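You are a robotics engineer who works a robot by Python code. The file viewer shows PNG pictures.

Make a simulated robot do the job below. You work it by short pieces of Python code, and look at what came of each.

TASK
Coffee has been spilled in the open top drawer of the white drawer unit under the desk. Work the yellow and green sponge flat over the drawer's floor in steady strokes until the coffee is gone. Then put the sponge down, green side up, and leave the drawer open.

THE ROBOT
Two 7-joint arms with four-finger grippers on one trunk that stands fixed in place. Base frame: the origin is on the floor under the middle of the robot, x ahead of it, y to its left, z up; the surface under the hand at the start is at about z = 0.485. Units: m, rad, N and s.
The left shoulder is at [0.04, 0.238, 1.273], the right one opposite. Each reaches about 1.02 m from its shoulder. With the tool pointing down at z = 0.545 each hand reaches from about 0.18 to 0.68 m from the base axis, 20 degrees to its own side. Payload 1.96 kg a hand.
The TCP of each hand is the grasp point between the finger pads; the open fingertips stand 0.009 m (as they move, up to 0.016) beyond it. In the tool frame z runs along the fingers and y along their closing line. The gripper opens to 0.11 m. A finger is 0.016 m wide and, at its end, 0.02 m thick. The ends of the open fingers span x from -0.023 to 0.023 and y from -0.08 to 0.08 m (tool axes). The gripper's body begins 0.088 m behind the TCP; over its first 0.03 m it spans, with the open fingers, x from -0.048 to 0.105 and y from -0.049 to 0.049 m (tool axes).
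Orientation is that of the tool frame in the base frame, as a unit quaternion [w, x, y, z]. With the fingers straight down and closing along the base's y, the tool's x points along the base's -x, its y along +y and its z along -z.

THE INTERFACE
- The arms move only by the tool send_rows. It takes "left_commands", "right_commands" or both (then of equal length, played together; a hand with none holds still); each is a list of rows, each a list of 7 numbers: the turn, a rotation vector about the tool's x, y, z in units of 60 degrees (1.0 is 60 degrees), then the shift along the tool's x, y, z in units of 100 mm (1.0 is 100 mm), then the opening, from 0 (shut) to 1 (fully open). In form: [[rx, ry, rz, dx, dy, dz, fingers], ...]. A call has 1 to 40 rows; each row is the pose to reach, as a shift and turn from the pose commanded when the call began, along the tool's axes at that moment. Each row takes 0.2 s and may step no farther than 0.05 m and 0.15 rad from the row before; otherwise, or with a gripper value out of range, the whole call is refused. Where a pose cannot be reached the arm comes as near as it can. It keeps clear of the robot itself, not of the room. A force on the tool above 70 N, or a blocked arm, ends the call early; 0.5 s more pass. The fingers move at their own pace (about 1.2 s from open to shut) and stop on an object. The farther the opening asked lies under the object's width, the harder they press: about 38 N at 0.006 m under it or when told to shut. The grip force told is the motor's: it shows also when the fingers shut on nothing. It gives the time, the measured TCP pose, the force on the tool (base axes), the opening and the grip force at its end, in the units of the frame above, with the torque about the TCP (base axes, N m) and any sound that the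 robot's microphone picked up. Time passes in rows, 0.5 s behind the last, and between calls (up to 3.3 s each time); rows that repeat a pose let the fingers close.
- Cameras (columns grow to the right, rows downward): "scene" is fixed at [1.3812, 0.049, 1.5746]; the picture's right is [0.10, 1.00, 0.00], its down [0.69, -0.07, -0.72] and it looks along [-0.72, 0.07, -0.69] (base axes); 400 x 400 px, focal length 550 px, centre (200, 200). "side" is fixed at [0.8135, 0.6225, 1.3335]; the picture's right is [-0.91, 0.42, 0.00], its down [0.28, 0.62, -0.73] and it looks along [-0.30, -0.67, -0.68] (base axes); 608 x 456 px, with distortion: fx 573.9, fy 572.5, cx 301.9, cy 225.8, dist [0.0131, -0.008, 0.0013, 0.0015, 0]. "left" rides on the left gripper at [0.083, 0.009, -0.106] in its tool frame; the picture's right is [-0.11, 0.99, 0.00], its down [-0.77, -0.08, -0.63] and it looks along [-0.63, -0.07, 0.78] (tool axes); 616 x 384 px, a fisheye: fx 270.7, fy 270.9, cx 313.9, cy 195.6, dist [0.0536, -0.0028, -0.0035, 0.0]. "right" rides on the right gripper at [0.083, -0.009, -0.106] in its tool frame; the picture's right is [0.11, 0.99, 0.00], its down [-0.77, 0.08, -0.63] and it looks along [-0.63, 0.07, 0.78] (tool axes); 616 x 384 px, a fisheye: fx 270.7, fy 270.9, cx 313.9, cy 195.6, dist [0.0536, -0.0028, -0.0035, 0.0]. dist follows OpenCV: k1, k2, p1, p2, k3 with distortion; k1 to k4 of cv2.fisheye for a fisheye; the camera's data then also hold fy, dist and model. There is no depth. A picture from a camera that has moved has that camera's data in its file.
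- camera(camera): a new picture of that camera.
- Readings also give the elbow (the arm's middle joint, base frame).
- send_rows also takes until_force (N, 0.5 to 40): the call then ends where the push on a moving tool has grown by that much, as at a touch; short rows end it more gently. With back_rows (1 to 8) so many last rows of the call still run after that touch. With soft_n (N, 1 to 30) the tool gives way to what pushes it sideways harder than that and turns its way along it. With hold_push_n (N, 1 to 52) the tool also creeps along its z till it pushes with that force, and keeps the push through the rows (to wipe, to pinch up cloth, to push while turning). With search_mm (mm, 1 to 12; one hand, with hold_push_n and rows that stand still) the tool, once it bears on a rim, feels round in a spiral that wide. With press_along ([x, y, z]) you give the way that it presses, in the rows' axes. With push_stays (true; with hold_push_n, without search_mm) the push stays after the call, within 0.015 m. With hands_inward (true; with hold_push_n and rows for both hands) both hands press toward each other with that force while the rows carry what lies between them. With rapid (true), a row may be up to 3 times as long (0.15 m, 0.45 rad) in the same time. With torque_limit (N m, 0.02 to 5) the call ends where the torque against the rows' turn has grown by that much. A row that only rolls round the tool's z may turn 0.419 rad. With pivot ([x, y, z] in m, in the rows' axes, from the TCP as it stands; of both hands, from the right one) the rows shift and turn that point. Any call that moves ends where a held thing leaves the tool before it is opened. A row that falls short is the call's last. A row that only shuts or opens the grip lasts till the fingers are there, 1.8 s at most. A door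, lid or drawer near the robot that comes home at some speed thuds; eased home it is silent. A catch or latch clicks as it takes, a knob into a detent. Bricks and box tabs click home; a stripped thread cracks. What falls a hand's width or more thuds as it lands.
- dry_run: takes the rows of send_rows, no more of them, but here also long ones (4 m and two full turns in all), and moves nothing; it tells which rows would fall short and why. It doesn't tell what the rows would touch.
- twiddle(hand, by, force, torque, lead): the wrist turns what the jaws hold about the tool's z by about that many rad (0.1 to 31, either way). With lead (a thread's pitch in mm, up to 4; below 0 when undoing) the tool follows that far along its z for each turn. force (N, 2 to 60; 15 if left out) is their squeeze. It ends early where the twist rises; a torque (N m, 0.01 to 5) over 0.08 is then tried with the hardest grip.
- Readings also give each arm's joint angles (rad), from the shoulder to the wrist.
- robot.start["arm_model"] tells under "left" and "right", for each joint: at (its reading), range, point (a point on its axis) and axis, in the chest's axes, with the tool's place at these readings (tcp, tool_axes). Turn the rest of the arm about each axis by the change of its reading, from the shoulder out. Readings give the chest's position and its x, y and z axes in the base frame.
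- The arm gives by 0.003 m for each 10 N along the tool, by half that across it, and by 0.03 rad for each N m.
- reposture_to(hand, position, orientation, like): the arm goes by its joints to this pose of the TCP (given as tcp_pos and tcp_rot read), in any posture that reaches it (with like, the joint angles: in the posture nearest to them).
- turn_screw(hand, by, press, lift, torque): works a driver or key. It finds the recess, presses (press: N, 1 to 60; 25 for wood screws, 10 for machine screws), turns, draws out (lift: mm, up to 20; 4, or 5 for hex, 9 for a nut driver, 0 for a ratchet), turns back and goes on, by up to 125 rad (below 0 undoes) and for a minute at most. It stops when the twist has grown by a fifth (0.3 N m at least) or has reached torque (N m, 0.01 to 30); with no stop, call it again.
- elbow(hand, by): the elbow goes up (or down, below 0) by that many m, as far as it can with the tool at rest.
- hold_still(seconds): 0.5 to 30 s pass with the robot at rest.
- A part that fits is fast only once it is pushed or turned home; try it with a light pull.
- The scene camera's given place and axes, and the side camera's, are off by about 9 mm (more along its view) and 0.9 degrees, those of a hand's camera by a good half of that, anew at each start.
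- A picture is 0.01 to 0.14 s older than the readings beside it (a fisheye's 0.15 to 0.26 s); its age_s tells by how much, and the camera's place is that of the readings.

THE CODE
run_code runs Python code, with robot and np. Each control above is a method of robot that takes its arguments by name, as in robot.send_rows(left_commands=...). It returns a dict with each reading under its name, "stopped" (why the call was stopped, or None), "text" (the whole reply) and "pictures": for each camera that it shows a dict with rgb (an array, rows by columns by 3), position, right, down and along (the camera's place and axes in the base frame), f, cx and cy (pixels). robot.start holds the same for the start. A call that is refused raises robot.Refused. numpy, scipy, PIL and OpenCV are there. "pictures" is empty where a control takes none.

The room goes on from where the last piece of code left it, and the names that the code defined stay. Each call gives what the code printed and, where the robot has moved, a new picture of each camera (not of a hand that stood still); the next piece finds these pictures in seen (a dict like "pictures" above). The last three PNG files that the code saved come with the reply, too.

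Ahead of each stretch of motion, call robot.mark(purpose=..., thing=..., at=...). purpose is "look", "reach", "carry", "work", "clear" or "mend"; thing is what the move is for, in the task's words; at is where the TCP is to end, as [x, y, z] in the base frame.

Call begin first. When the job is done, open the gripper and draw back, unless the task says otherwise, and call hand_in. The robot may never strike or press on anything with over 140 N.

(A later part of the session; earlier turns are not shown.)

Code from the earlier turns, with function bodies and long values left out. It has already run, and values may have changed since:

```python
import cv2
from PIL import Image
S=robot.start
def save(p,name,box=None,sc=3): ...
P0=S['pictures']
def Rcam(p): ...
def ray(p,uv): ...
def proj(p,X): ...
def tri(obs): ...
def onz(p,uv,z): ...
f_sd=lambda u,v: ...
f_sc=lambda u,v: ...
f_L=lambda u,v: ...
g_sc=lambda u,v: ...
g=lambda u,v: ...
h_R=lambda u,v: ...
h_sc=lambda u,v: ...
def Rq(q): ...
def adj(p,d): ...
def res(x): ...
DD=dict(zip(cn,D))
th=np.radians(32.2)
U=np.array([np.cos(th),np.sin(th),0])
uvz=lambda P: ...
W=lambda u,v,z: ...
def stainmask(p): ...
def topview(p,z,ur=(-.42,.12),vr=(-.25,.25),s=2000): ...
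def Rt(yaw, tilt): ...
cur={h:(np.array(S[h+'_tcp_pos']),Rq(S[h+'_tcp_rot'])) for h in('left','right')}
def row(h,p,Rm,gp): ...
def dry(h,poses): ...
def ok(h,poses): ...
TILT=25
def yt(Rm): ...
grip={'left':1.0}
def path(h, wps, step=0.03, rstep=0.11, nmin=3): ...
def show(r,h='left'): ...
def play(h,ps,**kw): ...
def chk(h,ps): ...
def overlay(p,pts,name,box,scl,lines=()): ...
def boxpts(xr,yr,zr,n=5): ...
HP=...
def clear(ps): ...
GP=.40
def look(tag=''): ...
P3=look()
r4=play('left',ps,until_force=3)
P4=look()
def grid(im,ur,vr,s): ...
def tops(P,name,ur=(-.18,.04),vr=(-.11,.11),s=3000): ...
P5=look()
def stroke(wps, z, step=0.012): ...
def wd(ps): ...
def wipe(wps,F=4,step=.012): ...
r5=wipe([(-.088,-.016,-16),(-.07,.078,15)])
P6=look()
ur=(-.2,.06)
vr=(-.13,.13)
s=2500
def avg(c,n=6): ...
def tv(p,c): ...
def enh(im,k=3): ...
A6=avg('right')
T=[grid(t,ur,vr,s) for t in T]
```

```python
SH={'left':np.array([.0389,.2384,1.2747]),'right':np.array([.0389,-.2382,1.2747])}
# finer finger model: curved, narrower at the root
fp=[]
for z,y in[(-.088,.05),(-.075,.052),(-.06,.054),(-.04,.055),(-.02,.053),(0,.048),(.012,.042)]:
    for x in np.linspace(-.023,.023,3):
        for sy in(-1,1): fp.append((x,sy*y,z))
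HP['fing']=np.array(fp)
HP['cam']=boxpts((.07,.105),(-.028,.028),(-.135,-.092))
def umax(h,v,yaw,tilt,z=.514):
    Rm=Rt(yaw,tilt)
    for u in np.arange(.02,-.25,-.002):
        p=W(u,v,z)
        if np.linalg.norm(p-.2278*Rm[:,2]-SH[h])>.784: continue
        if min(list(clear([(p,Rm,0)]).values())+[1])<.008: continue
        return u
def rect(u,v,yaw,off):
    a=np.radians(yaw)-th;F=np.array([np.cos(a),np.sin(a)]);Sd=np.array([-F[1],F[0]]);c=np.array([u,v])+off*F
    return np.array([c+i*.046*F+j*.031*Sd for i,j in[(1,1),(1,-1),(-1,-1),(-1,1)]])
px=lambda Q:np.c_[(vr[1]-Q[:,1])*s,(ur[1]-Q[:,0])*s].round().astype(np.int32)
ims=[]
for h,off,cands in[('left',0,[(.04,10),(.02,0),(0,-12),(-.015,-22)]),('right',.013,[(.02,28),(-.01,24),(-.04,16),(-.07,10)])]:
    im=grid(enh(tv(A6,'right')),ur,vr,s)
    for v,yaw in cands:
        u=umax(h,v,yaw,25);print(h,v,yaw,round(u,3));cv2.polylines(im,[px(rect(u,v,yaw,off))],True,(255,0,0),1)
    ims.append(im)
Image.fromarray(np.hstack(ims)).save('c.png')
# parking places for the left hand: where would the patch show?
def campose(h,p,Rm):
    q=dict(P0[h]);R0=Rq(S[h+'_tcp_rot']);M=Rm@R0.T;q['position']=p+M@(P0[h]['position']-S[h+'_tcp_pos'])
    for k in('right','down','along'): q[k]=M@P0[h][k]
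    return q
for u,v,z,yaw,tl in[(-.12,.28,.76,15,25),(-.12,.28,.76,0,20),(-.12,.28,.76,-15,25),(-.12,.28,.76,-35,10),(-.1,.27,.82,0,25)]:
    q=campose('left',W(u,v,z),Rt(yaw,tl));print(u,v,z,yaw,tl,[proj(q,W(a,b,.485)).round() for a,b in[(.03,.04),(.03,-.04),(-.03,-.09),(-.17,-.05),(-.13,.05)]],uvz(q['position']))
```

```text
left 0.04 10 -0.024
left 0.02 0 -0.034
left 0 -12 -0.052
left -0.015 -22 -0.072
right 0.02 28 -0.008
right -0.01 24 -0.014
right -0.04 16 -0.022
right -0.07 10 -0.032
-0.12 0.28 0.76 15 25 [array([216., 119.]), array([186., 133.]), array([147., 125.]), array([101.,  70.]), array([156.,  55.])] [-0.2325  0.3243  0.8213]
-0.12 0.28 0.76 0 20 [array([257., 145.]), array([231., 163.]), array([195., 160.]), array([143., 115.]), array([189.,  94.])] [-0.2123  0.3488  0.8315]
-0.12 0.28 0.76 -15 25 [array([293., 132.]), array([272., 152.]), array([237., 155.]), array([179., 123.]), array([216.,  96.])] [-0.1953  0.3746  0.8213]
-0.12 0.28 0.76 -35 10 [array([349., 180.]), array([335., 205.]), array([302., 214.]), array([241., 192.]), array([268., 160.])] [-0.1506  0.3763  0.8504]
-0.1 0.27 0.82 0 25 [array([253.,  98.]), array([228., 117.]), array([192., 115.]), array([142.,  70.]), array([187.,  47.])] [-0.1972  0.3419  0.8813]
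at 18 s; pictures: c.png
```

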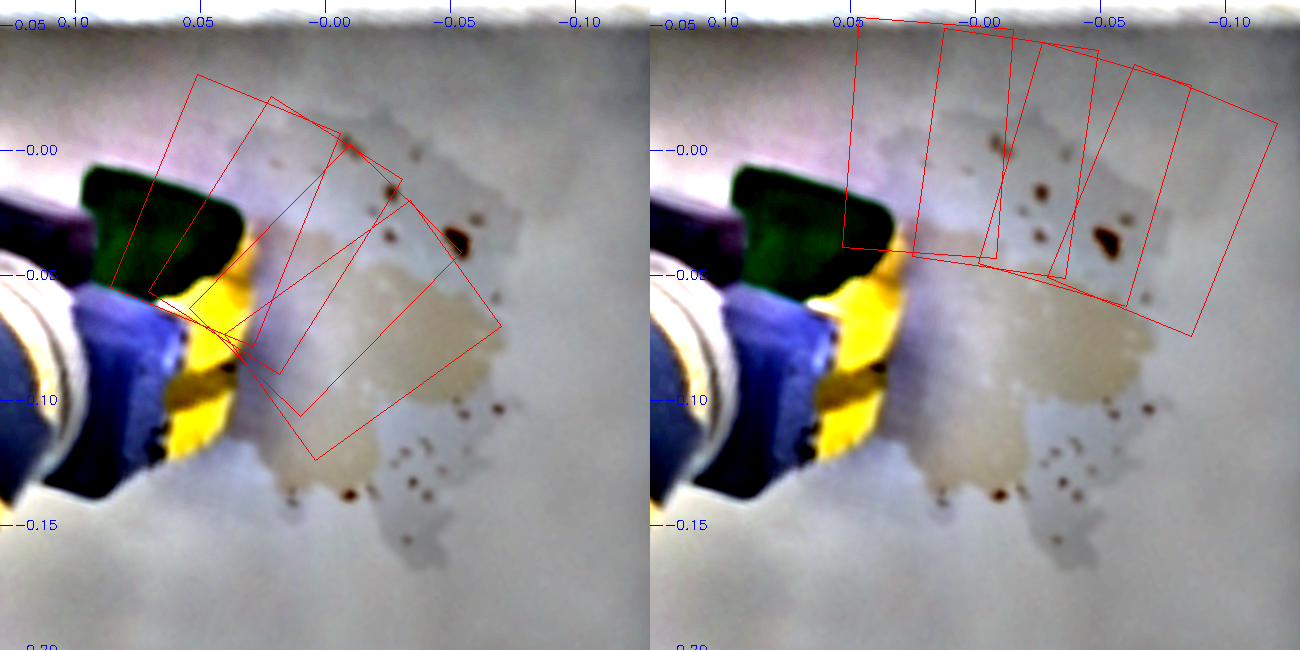

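```python
pc,Rc=cur['left'];yw,tl=yt(Rc)
rel=[(pc+[0,0,.002],Rc,.70),(pc+[0,0,.002],Rc,.70),(pc+[0,0,.002],Rc,.70)]
sv=cur['left'];cur['left']=(rel[-1][0],Rc);grip['left']=.70
park=W(-.12,.28,.78)
ps=rel+path('left',[(pc+[0,0,.04]-.012*U,yw,tl,.70),(W(-.105,.09,.63),12,25,.72),(W(-.115,.17,.73),3,25,.9),(park,-10,25,1)],step=.035)
cur['left']=sv
t=chk('left',ps);print(len(ps),t,clear(ps[5:]))
assert 'every row' in t
robot.mark(purpose='clear',thing='yellow and green sponge',at=[float(x) for x in park])
r6=play('left',ps)
P7=look();A7=avg('right')
def spmodel(u,v,yaw,z0=.486):
    q=rect(u,v,yaw,0);top=[W(a,b,z0+.029) for a,b in q];bot=[W(a,b,z0) for a,b in q]
    return [(top[i],top[(i+1)%4]) for i in range(4)]+[(bot[i],bot[(i+1)%4]) for i in range(4)]
ln=spmodel(*uvz(pc)[:2],yw)
overlay(adj(A7,DD['right']),[],'a.png',(290,10,460,150),7,ln)
overlay(adj(P7['side'],DD['side']),[],'b.png',(220,250,350,350),9,ln)
overlay(adj(P7['left'],DD['left']),[],'c.png',(140,40,340,190),6.5,ln)
```

```text
17 every row is in reach {('fing', 'wL'): 0.039, ('sponge', 'unit'): 0.034}
stopped None t 21.7 pos [0.4129, 0.1531, 0.7801] uvz [-0.1187  0.2798  0.7801] yaw/tilt [-9.5 25. ] F [-0.4, -0.3, -0.5] T [0.01, 0.0, -0.05] w 0.11 0.1 q [0.618, 0.724, -1.381, 2.26, 0.89, -1.815, 1.84] elbow [0.2521, 0.5075, 0.9877]
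at 22 s; pictures: scene, left, side, a.png, b.png, c.png
```

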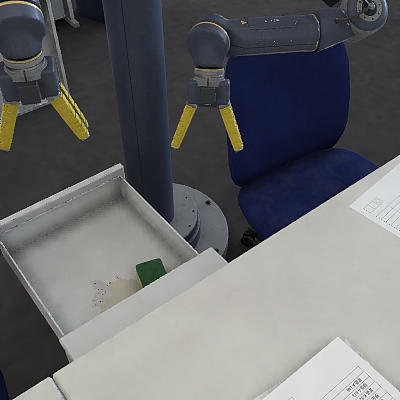

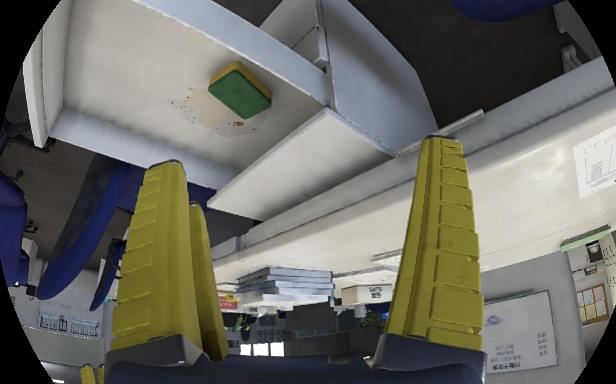

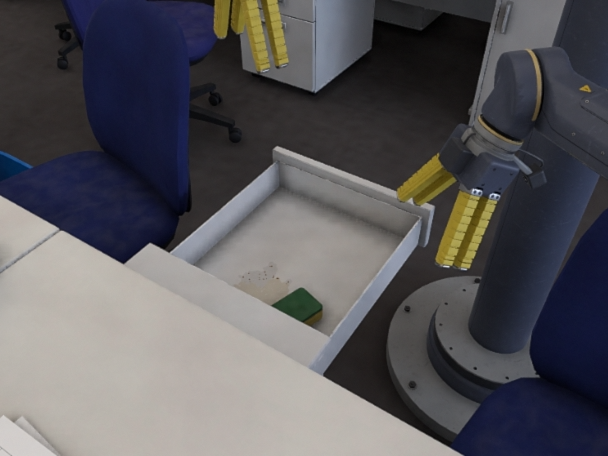

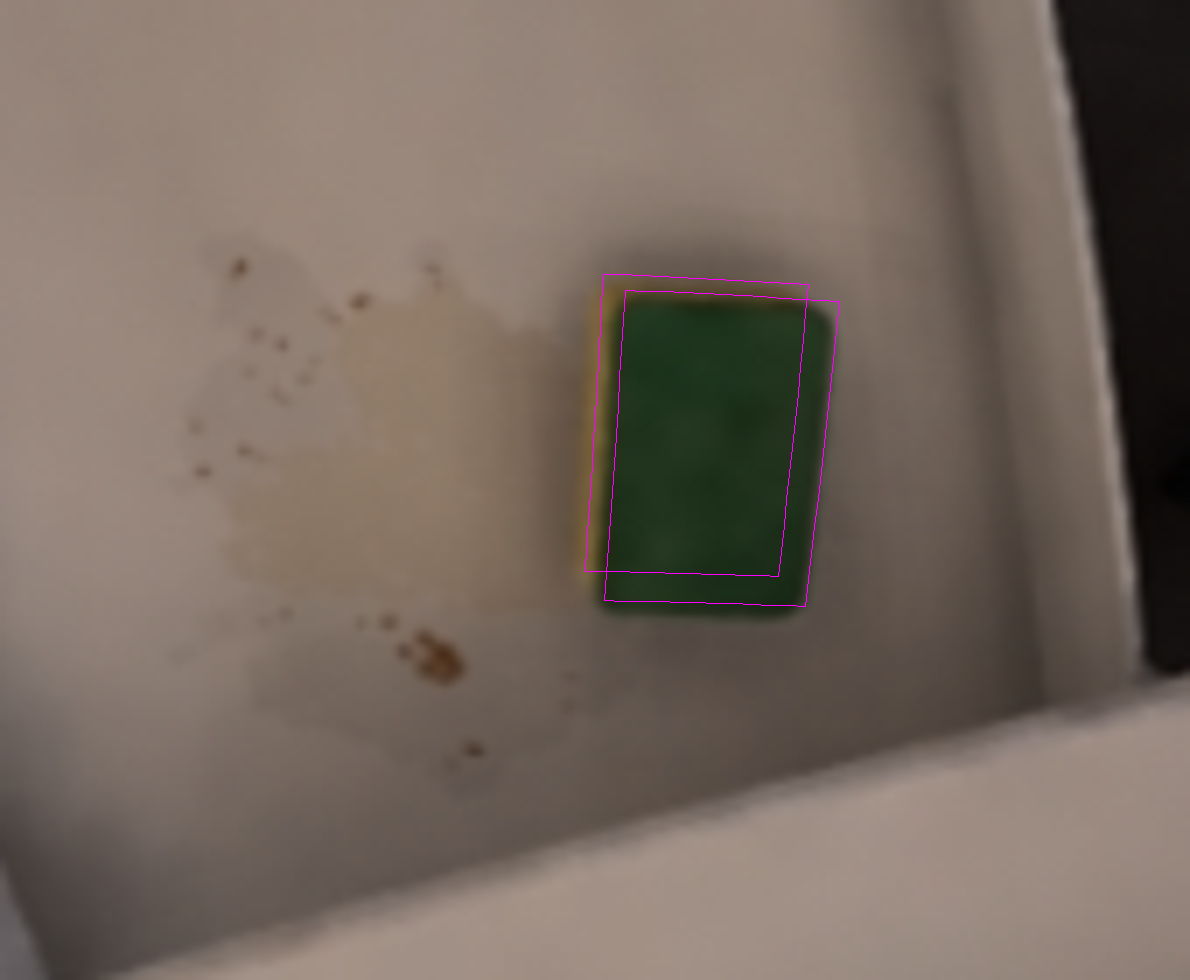

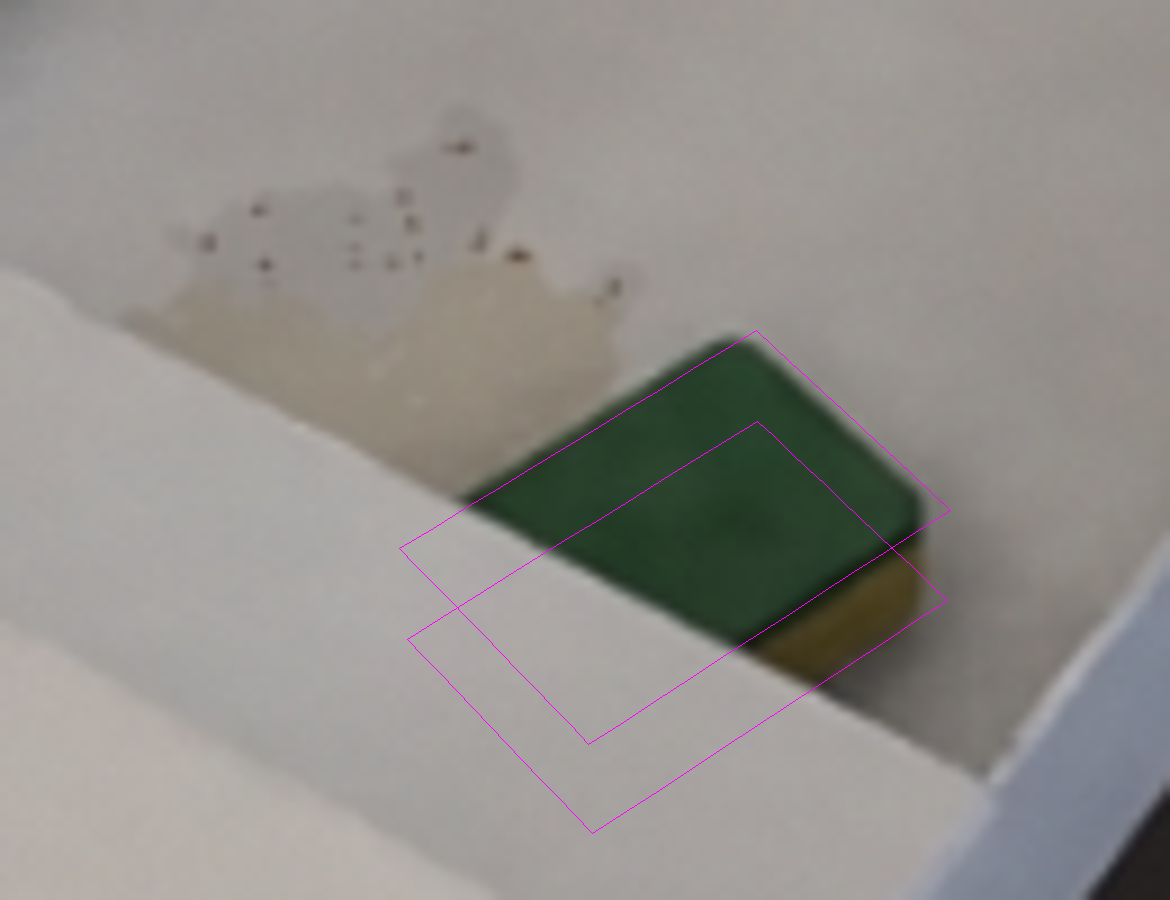

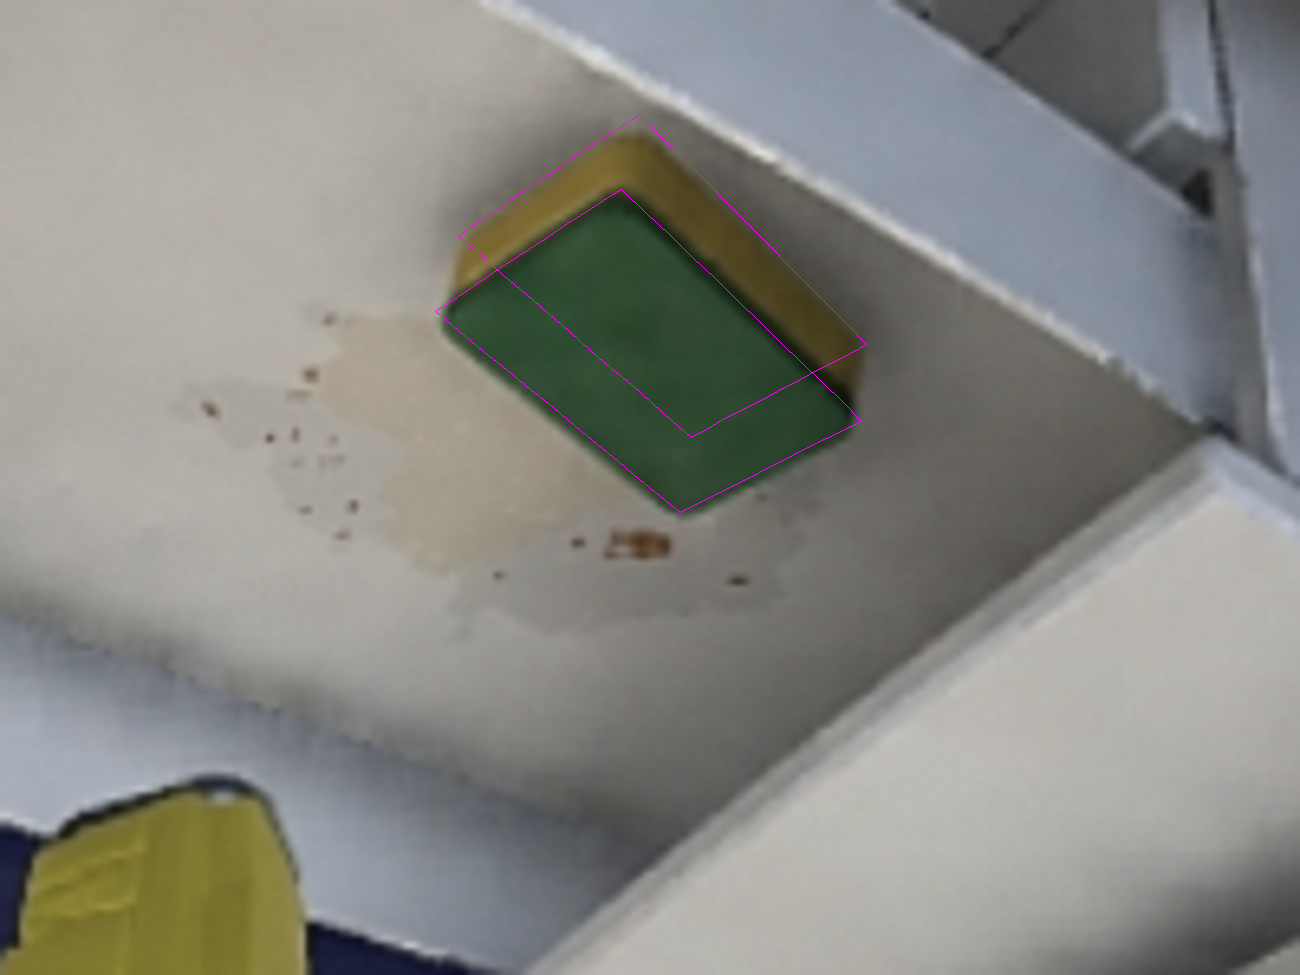

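```python
grip['right']=1.0
cur['right']=(np.array(r6['right_tcp_pos']),Rq(r6['right_tcp_rot']))
YW=14.3;F=np.array([np.cos(np.radians(YW)),np.sin(np.radians(YW)),0])
sc2=W(-.0702,.074,.516);GR=sc2-.011*F
pre=GR+[0,0,.045]-.012*F
ps=path('right',[(W(-.125,.03,.68),12,21,.8),(pre,YW,TILT,.76)],step=.04)
t=chk('right',ps);print(len(ps),t,clear(ps))
allp=np.vstack([HP[k] for k in('fing','body','cam','wrist')])
from scipy.spatial import cKDTree
LT=cKDTree(cur['left'][0]+np.vstack([allp,boxpts((-.023,.023),(-.08,.08),(-.088,.01))])@cur['left'][1].T)
dl=lambda ps:min(LT.query(p+allp@Rm.T)[0].min() for p,Rm,_ in ps)
print(dl(ps))
assert 'every row' in t and dl(ps)>.03
robot.mark(purpose='reach',thing='yellow and green sponge',at=[float(x) for x in GR])
r7=play('right',ps)
P8=look();ln=spmodel(-.0702,.074,YW)
pt=np.array(r7['right_tcp_pos']);Rm=Rq(r7['right_tcp_rot'])
tips=[pt+Rm@[.023*a,.042*b,.012] for a in(1,-1) for b in(1,-1)]
overlay(adj(P8['right'],DD['right']),tips,'a.png',(100,0,480,250),3.8,ln)
```

```text
14 every row is in reach {('fing', 'wL'): 0.035, ('sponge', 'unit'): 0.039}
0.0482000794583717
stopped None t 24.9 pos [0.5401, 0.0023, 0.56] uvz [-0.0915  0.0844  0.56  ] yaw/tilt [14.4 24.9] F [-0.4, 0.1, 0.0] T [0.0, -0.01, -0.01] w 0.0851 1.7 q [0.71, 0.202, -1.634, 1.218, 0.627, -1.075, 1.513] elbow [0.3249, -0.294, 0.9379]
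at 25 s; pictures: scene, right, side, a.png
```

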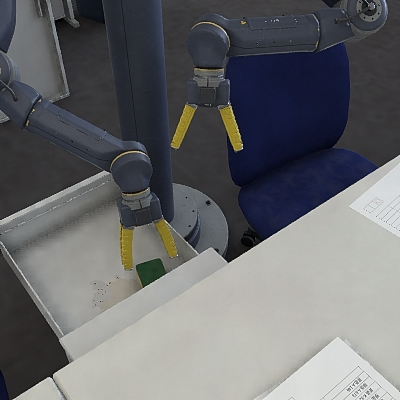

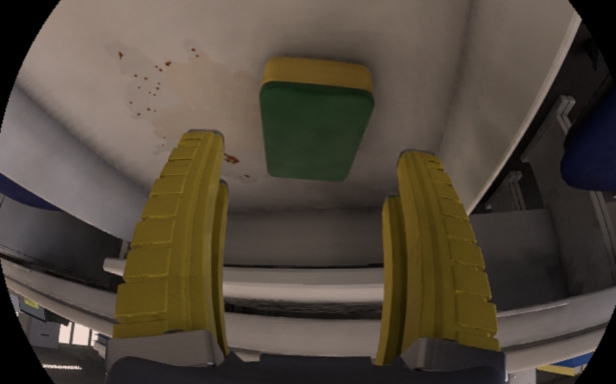

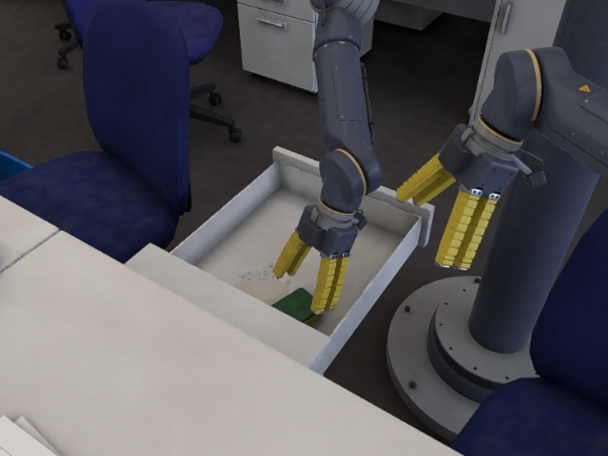

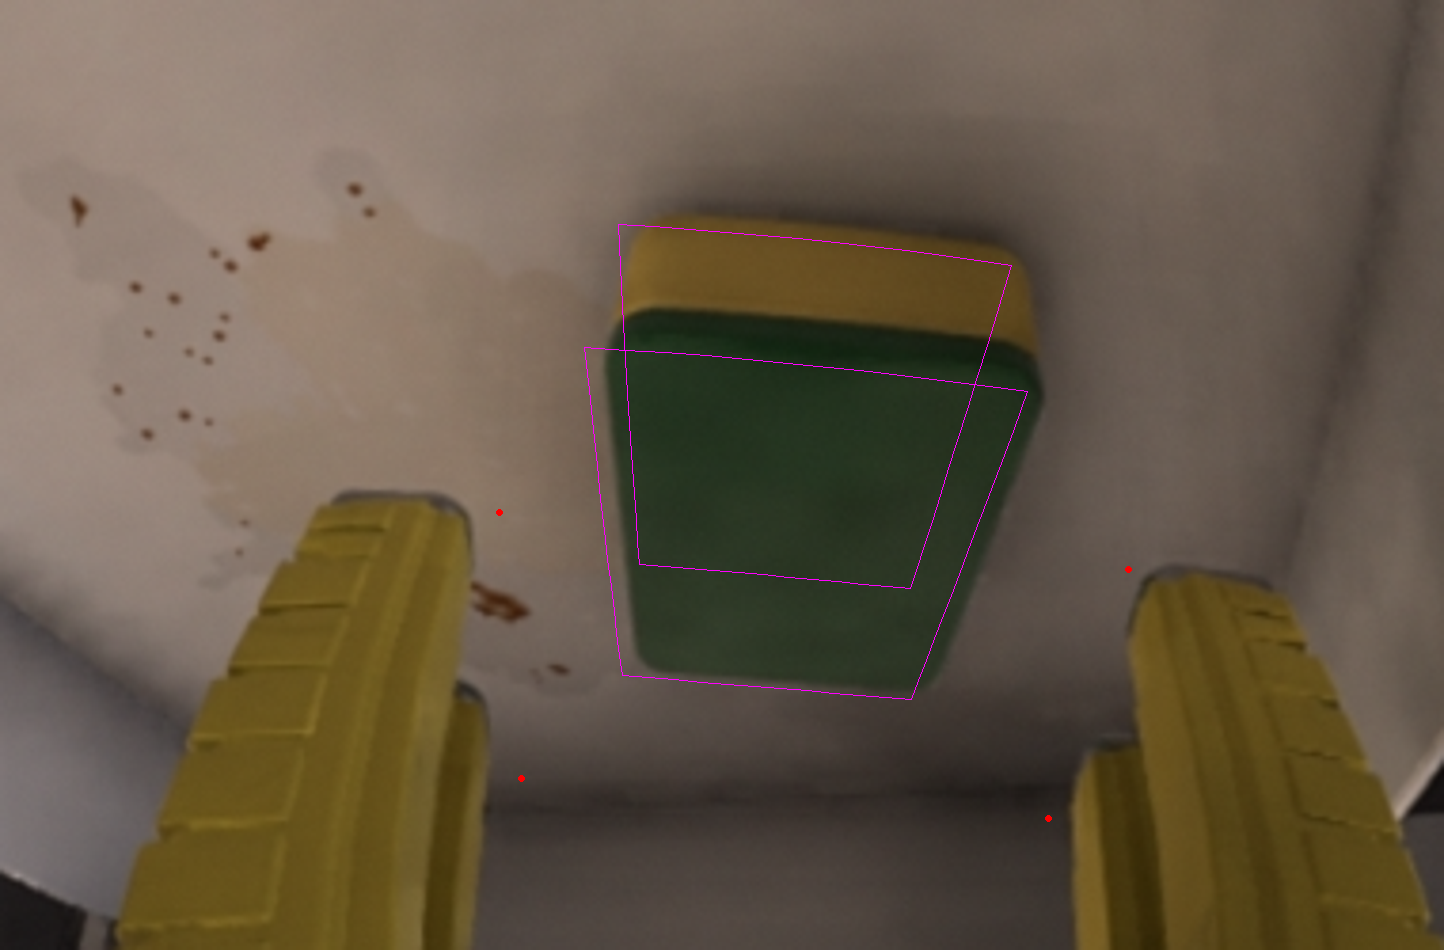

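```python
GR2=GR-.001*F
ps=path('right',[(GR2,YW,TILT,.72)],step=.016)+[(GR2,Rt(YW,TILT),GP)]*2
r8=play('right',ps)
P9=look();A9=avg('left')
save(P9['right'],'a.png',(100,20,480,270),3.8)
save(P9['side'],'b.png',(220,220,370,350),8)
T=[grid(enh(tv(A7,'right')),ur,vr,s),grid(enh(tv(A9,'left')),ur,vr,s)]
Image.fromarray(np.hstack(T)).save('c.png')
```

```text
stopped None t 27.7 pos [0.5517, 0.0037, 0.517] uvz [-0.0809  0.0794  0.517 ] yaw/tilt [14.3 24.9] F [0.5, 0.5, 1.7] T [0.0, -0.03, -0.04] w 0.045 8.6 q [0.691, 0.124, -1.665, 0.993, 0.592, -0.899, 1.44] elbow [0.3192, -0.2592, 0.9276]
at 28 s; pictures: scene, right, side, a.png, b.png, c.png
```

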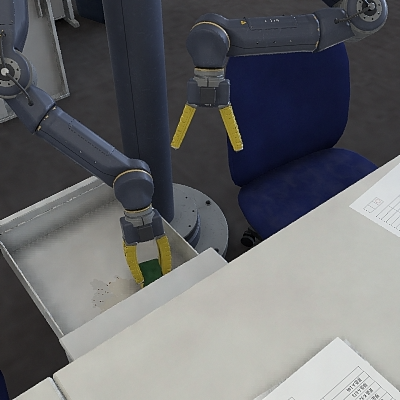

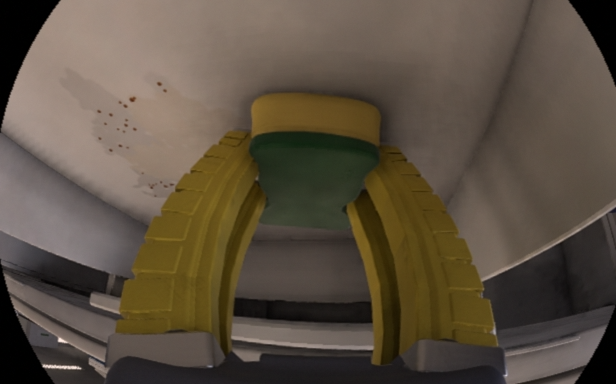

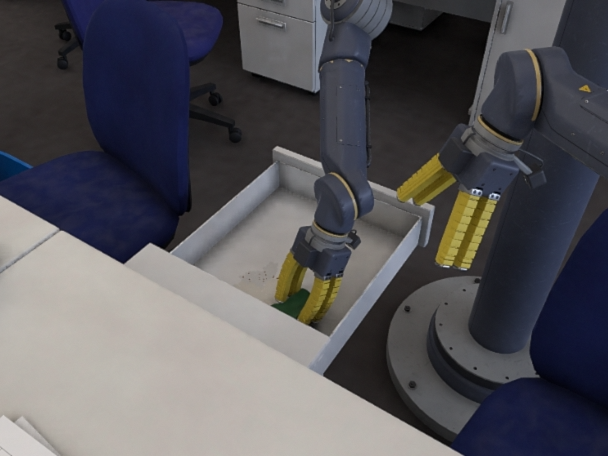

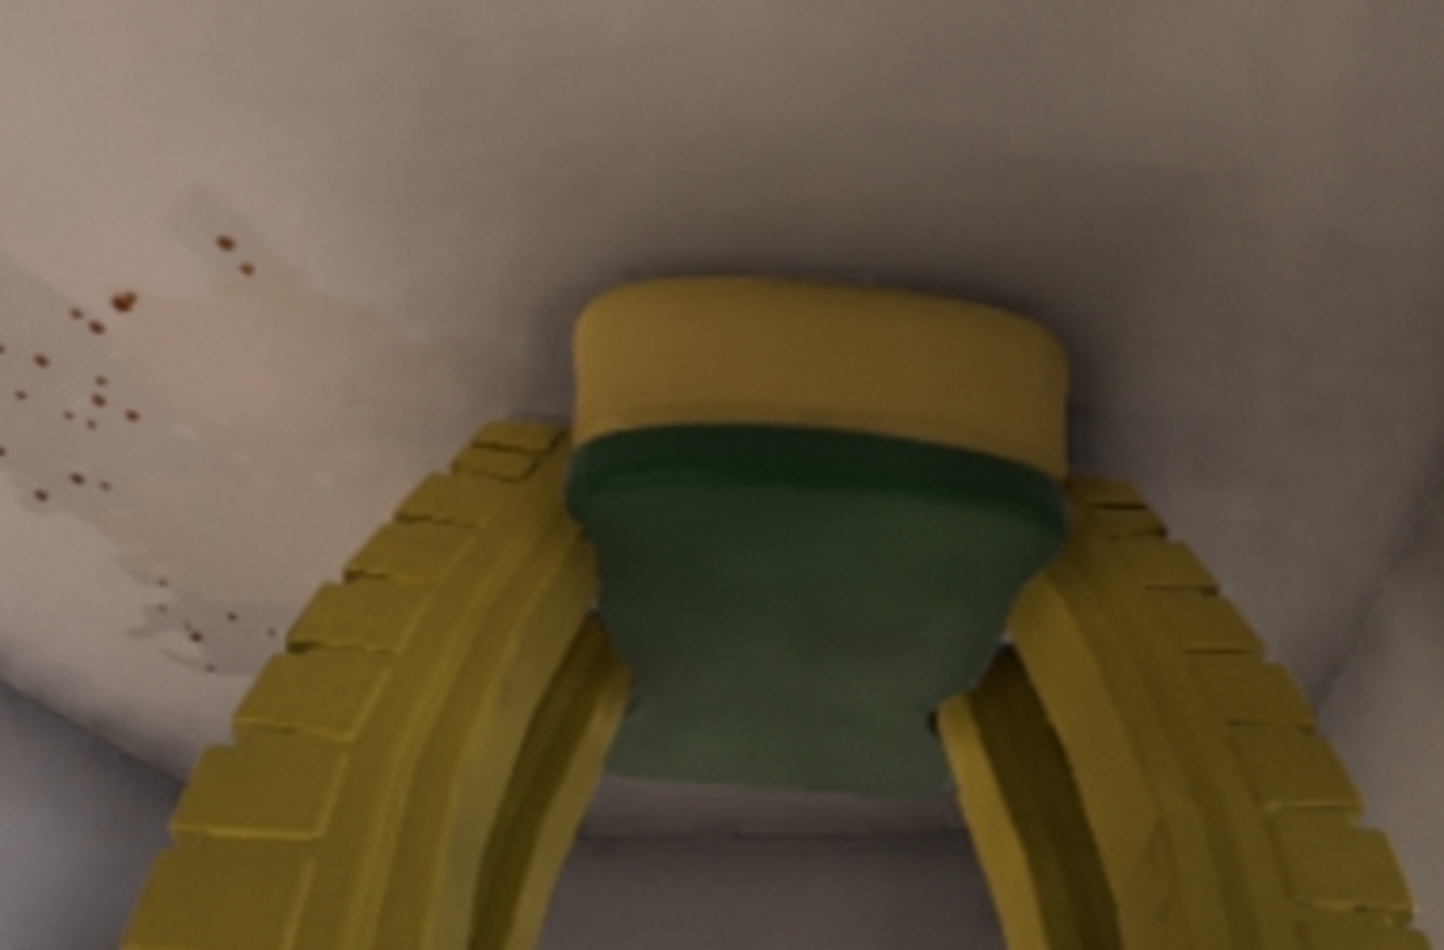

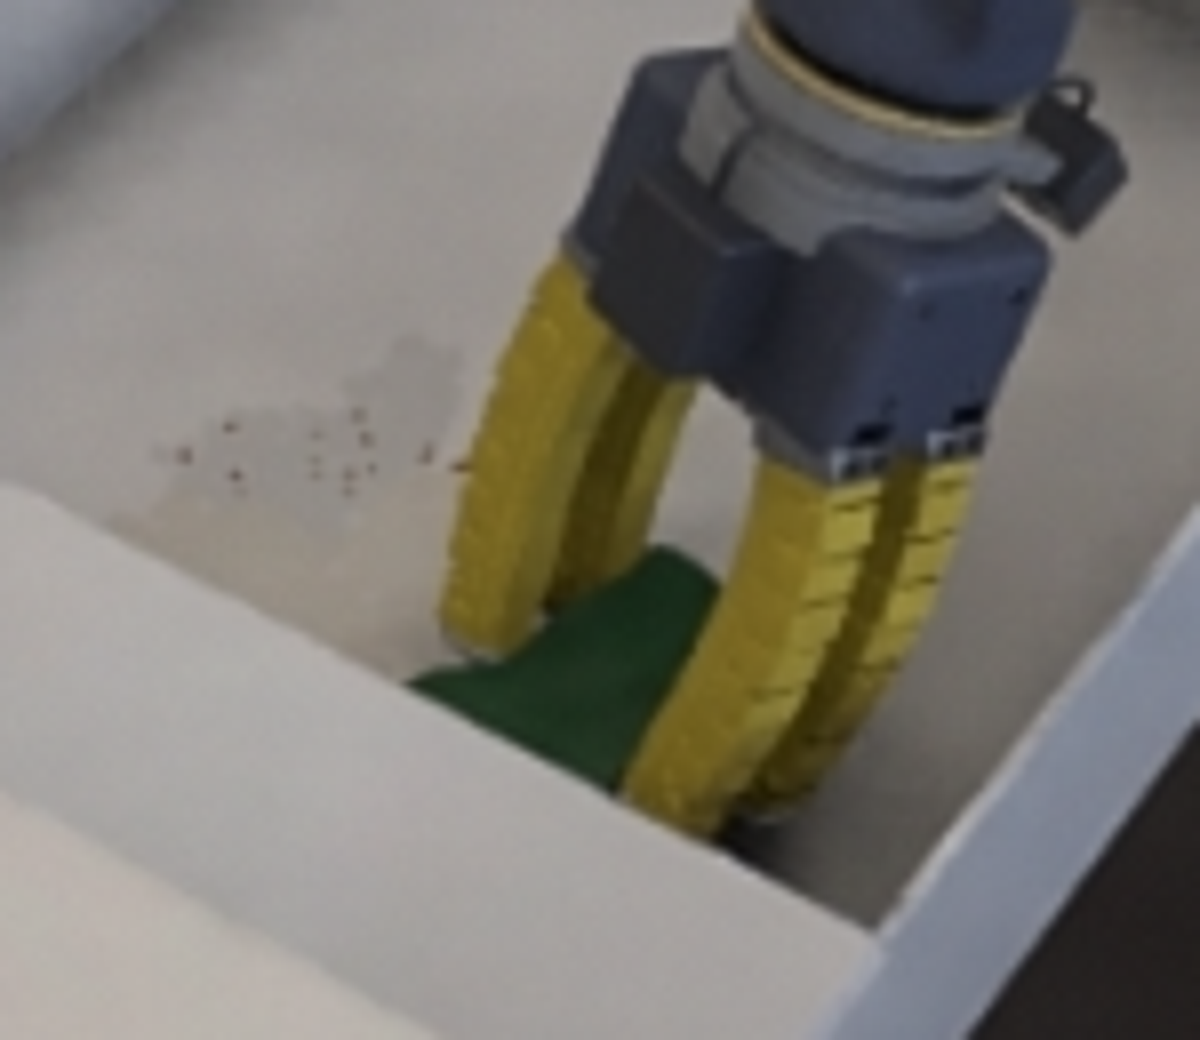

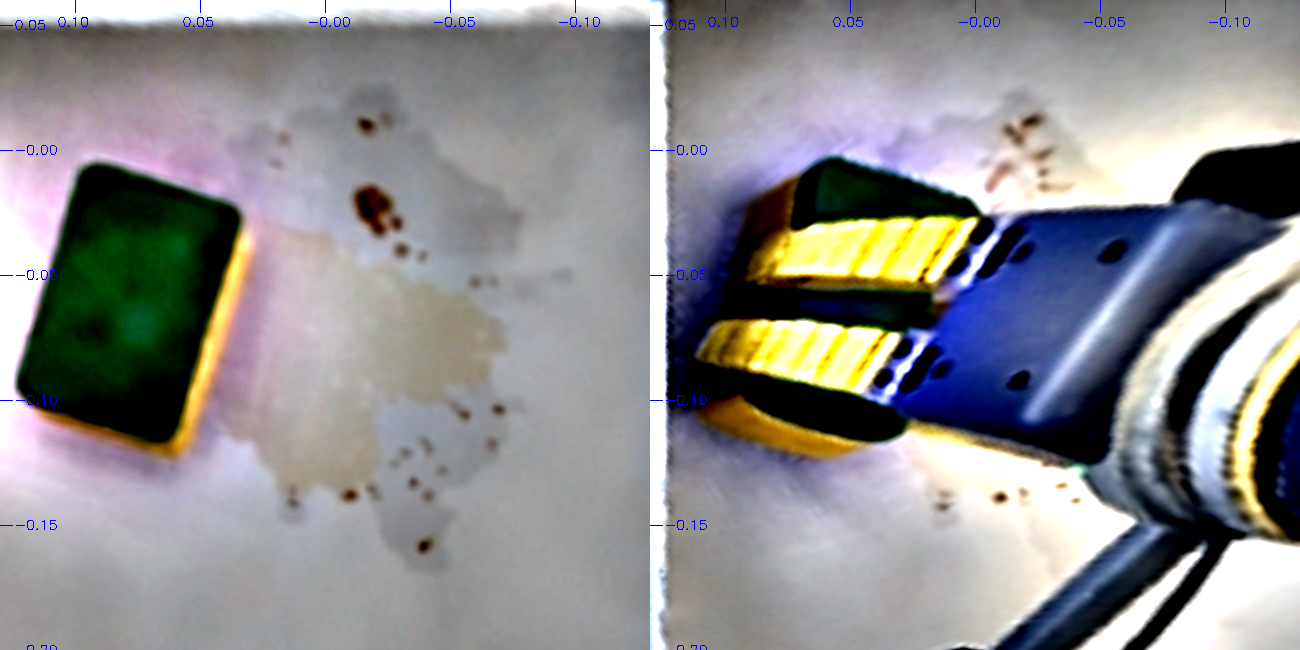

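```python
H='right'
def stroke(wps,z,step=.009,tilt=TILT):
    p0,R0=cur[H];A=np.array([np.r_[uvz(p0)[:2],yt(R0)[0]]]+[list(w) for w in wps],float)
    d=np.r_[0,np.cumsum(np.linalg.norm(np.diff(A[:,:2],axis=0),axis=1))];n=int(round(d[-1]/step));q=np.linspace(0,d[-1],n+1)[1:]
    Q=np.array([np.interp(q,d,A[:,k]) for k in range(3)]).T
    return [(W(a[0],a[1],z),Rt(a[2],tilt),GP) for a in Q]
def wd(ps): return max(np.linalg.norm(p-.2278*Rm[:,2]-SH[H]) for p,Rm,_ in ps)
def wipe(wps,Fn=3.5,step=.009):
    ps=stroke(wps,cur[H][0][2],step);low=[(np.r_[p[:2],.512],a,b) for p,a,b in ps];t=chk(H,low);c=clear(low);print(len(ps),t,c,round(wd(low),4),round(dl(ps),3))
    assert 'every row' in t and min(list(c.values())+[1])>=.008 and dl(ps)>.03 and wd(low)<.7855
    robot.mark(purpose='work',thing='coffee on the drawer floor',at=[float(x) for x in ps[-1][0]])
    r=play(H,ps,hold_push_n=Fn,press_along=[float(x) for x in cur[H][1].T@[0,0,-1]])
    print(r['text'].split('chest axes')[1]);return r
def survey():
    global Q
    Q={c:avg(c,4) for c in('left','right','side','scene')}
    T=[grid(enh(tv(Q[c],c),2.5),ur,vr,s) for c in Q]
    Image.fromarray(np.vstack([np.hstack(T[:2]),np.hstack(T[2:])])).save('c.png')
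    save(Q['left'],'a.png',(120,20,340,200),6)
ur=(-.24,.10);vr=(-.17,.17);s=2000
r9=wipe([(-.014,.06,30),(-.012,.02,28),(-.016,-.01,24),(-.025,-.04,16),(-.036,-.07,11),(-.052,-.095,10),(-.09,-.085,13),(-.10,-.02,16)])
survey()
```

```text
38 every row is in reach {('fing', 'unit'): 0.013, ('fing', 'wL'): 0.034, ('fing', 'wR'): 0.027, ('body', 'unit'): 0.013, ('body', 'wL'): 0.038, ('cam', 'wL'): 0.033, ('sponge', 'wR'): 0.033} 0.7833 0.052
stopped None t 37.2 pos [0.5892, -0.092, 0.5138] uvz [-0.1002 -0.0215  0.5138] yaw/tilt [15.7 25.2] F [1.4, -1.7, 3.2] T [0.02, -0.03, 0.01] w 0.0452 8.5 q [0.702, 0.255, -1.602, 0.977, 0.637, -0.75, 1.215] elbow [0.3216, -0.32, 0.94]
: [[1.0, 0.0, 0.0001], [0.0, 1.0, 0.0], [-0.0001, 0.0, 1.0]]
at 38 s; pictures: scene, right, side, c.png, a.png
```

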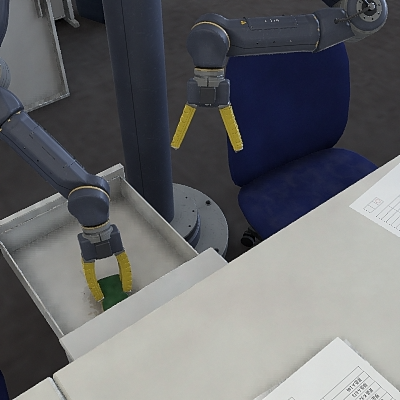

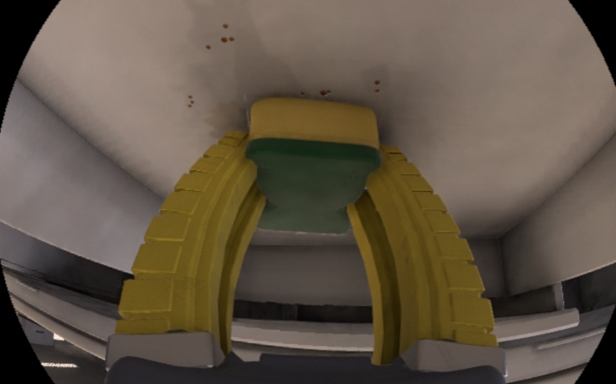

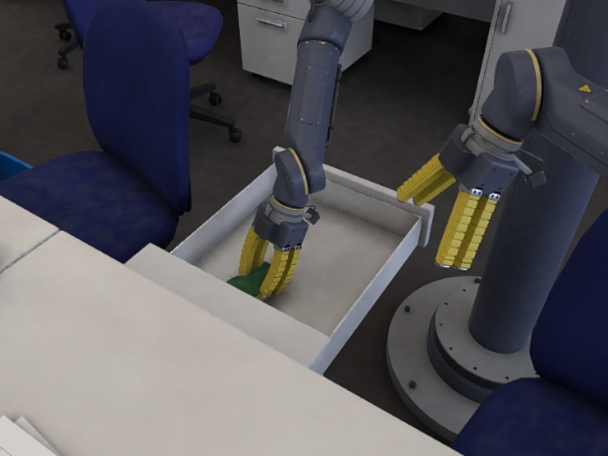

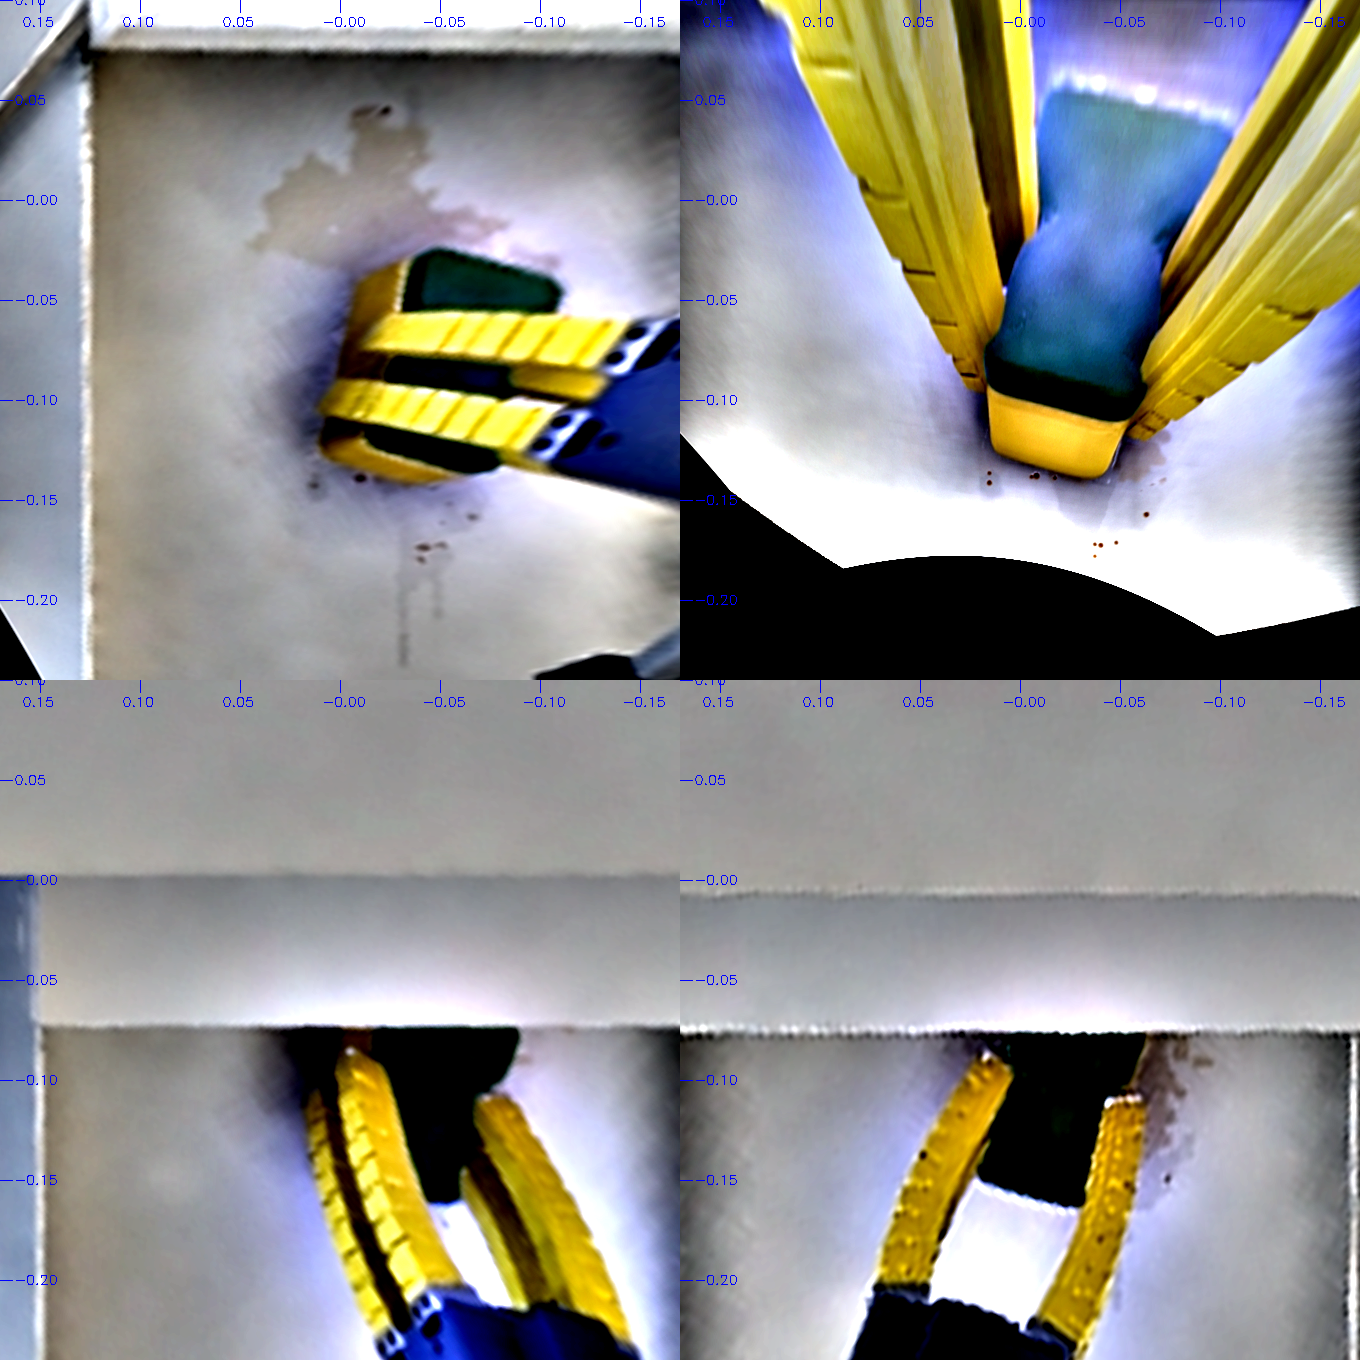

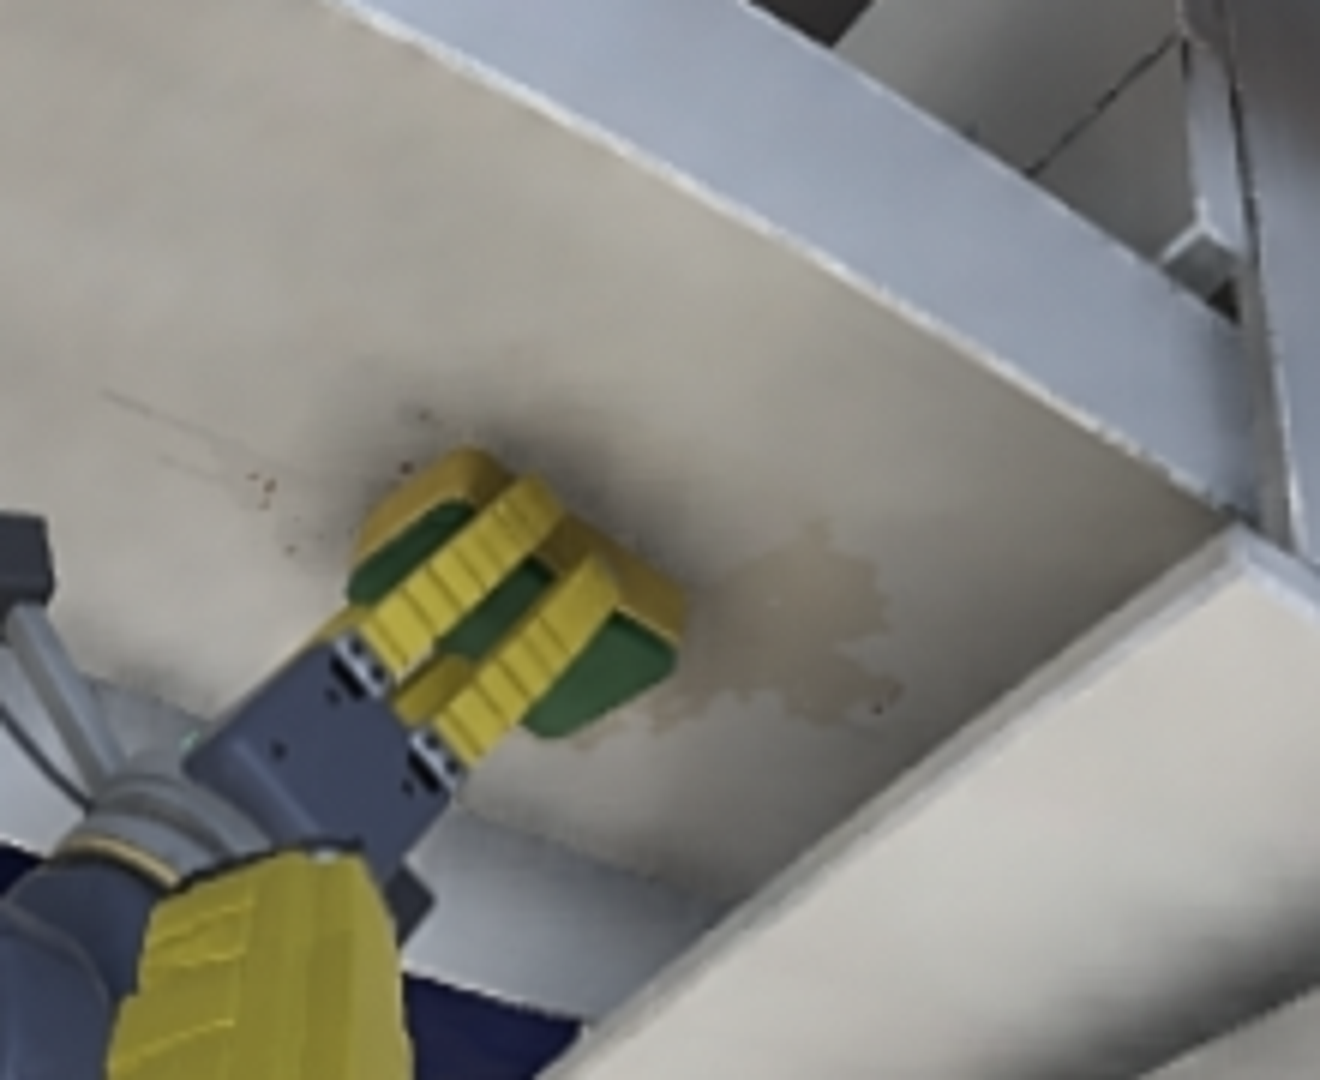

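```python
r10=wipe([(-.11,.02,20),(-.135,.035,22),(-.16,.02,22),(-.16,-.065,22),(-.185,-.078,22),(-.208,-.065,22),(-.208,.03,22)],step=.009)
survey();save(Q['right'],'b.png',(0,0,616,260),2.4)
```

```text
37 every row is in reach {('cam', 'front'): 0.013} 0.7273 0.115
stopped None t 48.2 pos [0.4686, -0.1044, 0.5139] uvz [-0.2088  0.0322  0.5139] yaw/tilt [22.3 24.9] F [0.1, -0.2, 3.2] T [-0.03, -0.04, 0.0] w 0.0452 8.8 q [0.513, 0.435, -1.499, 1.358, 0.447, -0.909, 1.262] elbow [0.2453, -0.3925, 0.9125]
: [[1.0, 0.0, 0.0], [0.0, 1.0, 0.0], [0.0, 0.0, 1.0]]
at 48 s; pictures: scene, right, side, c.png, a.png, b.png
```

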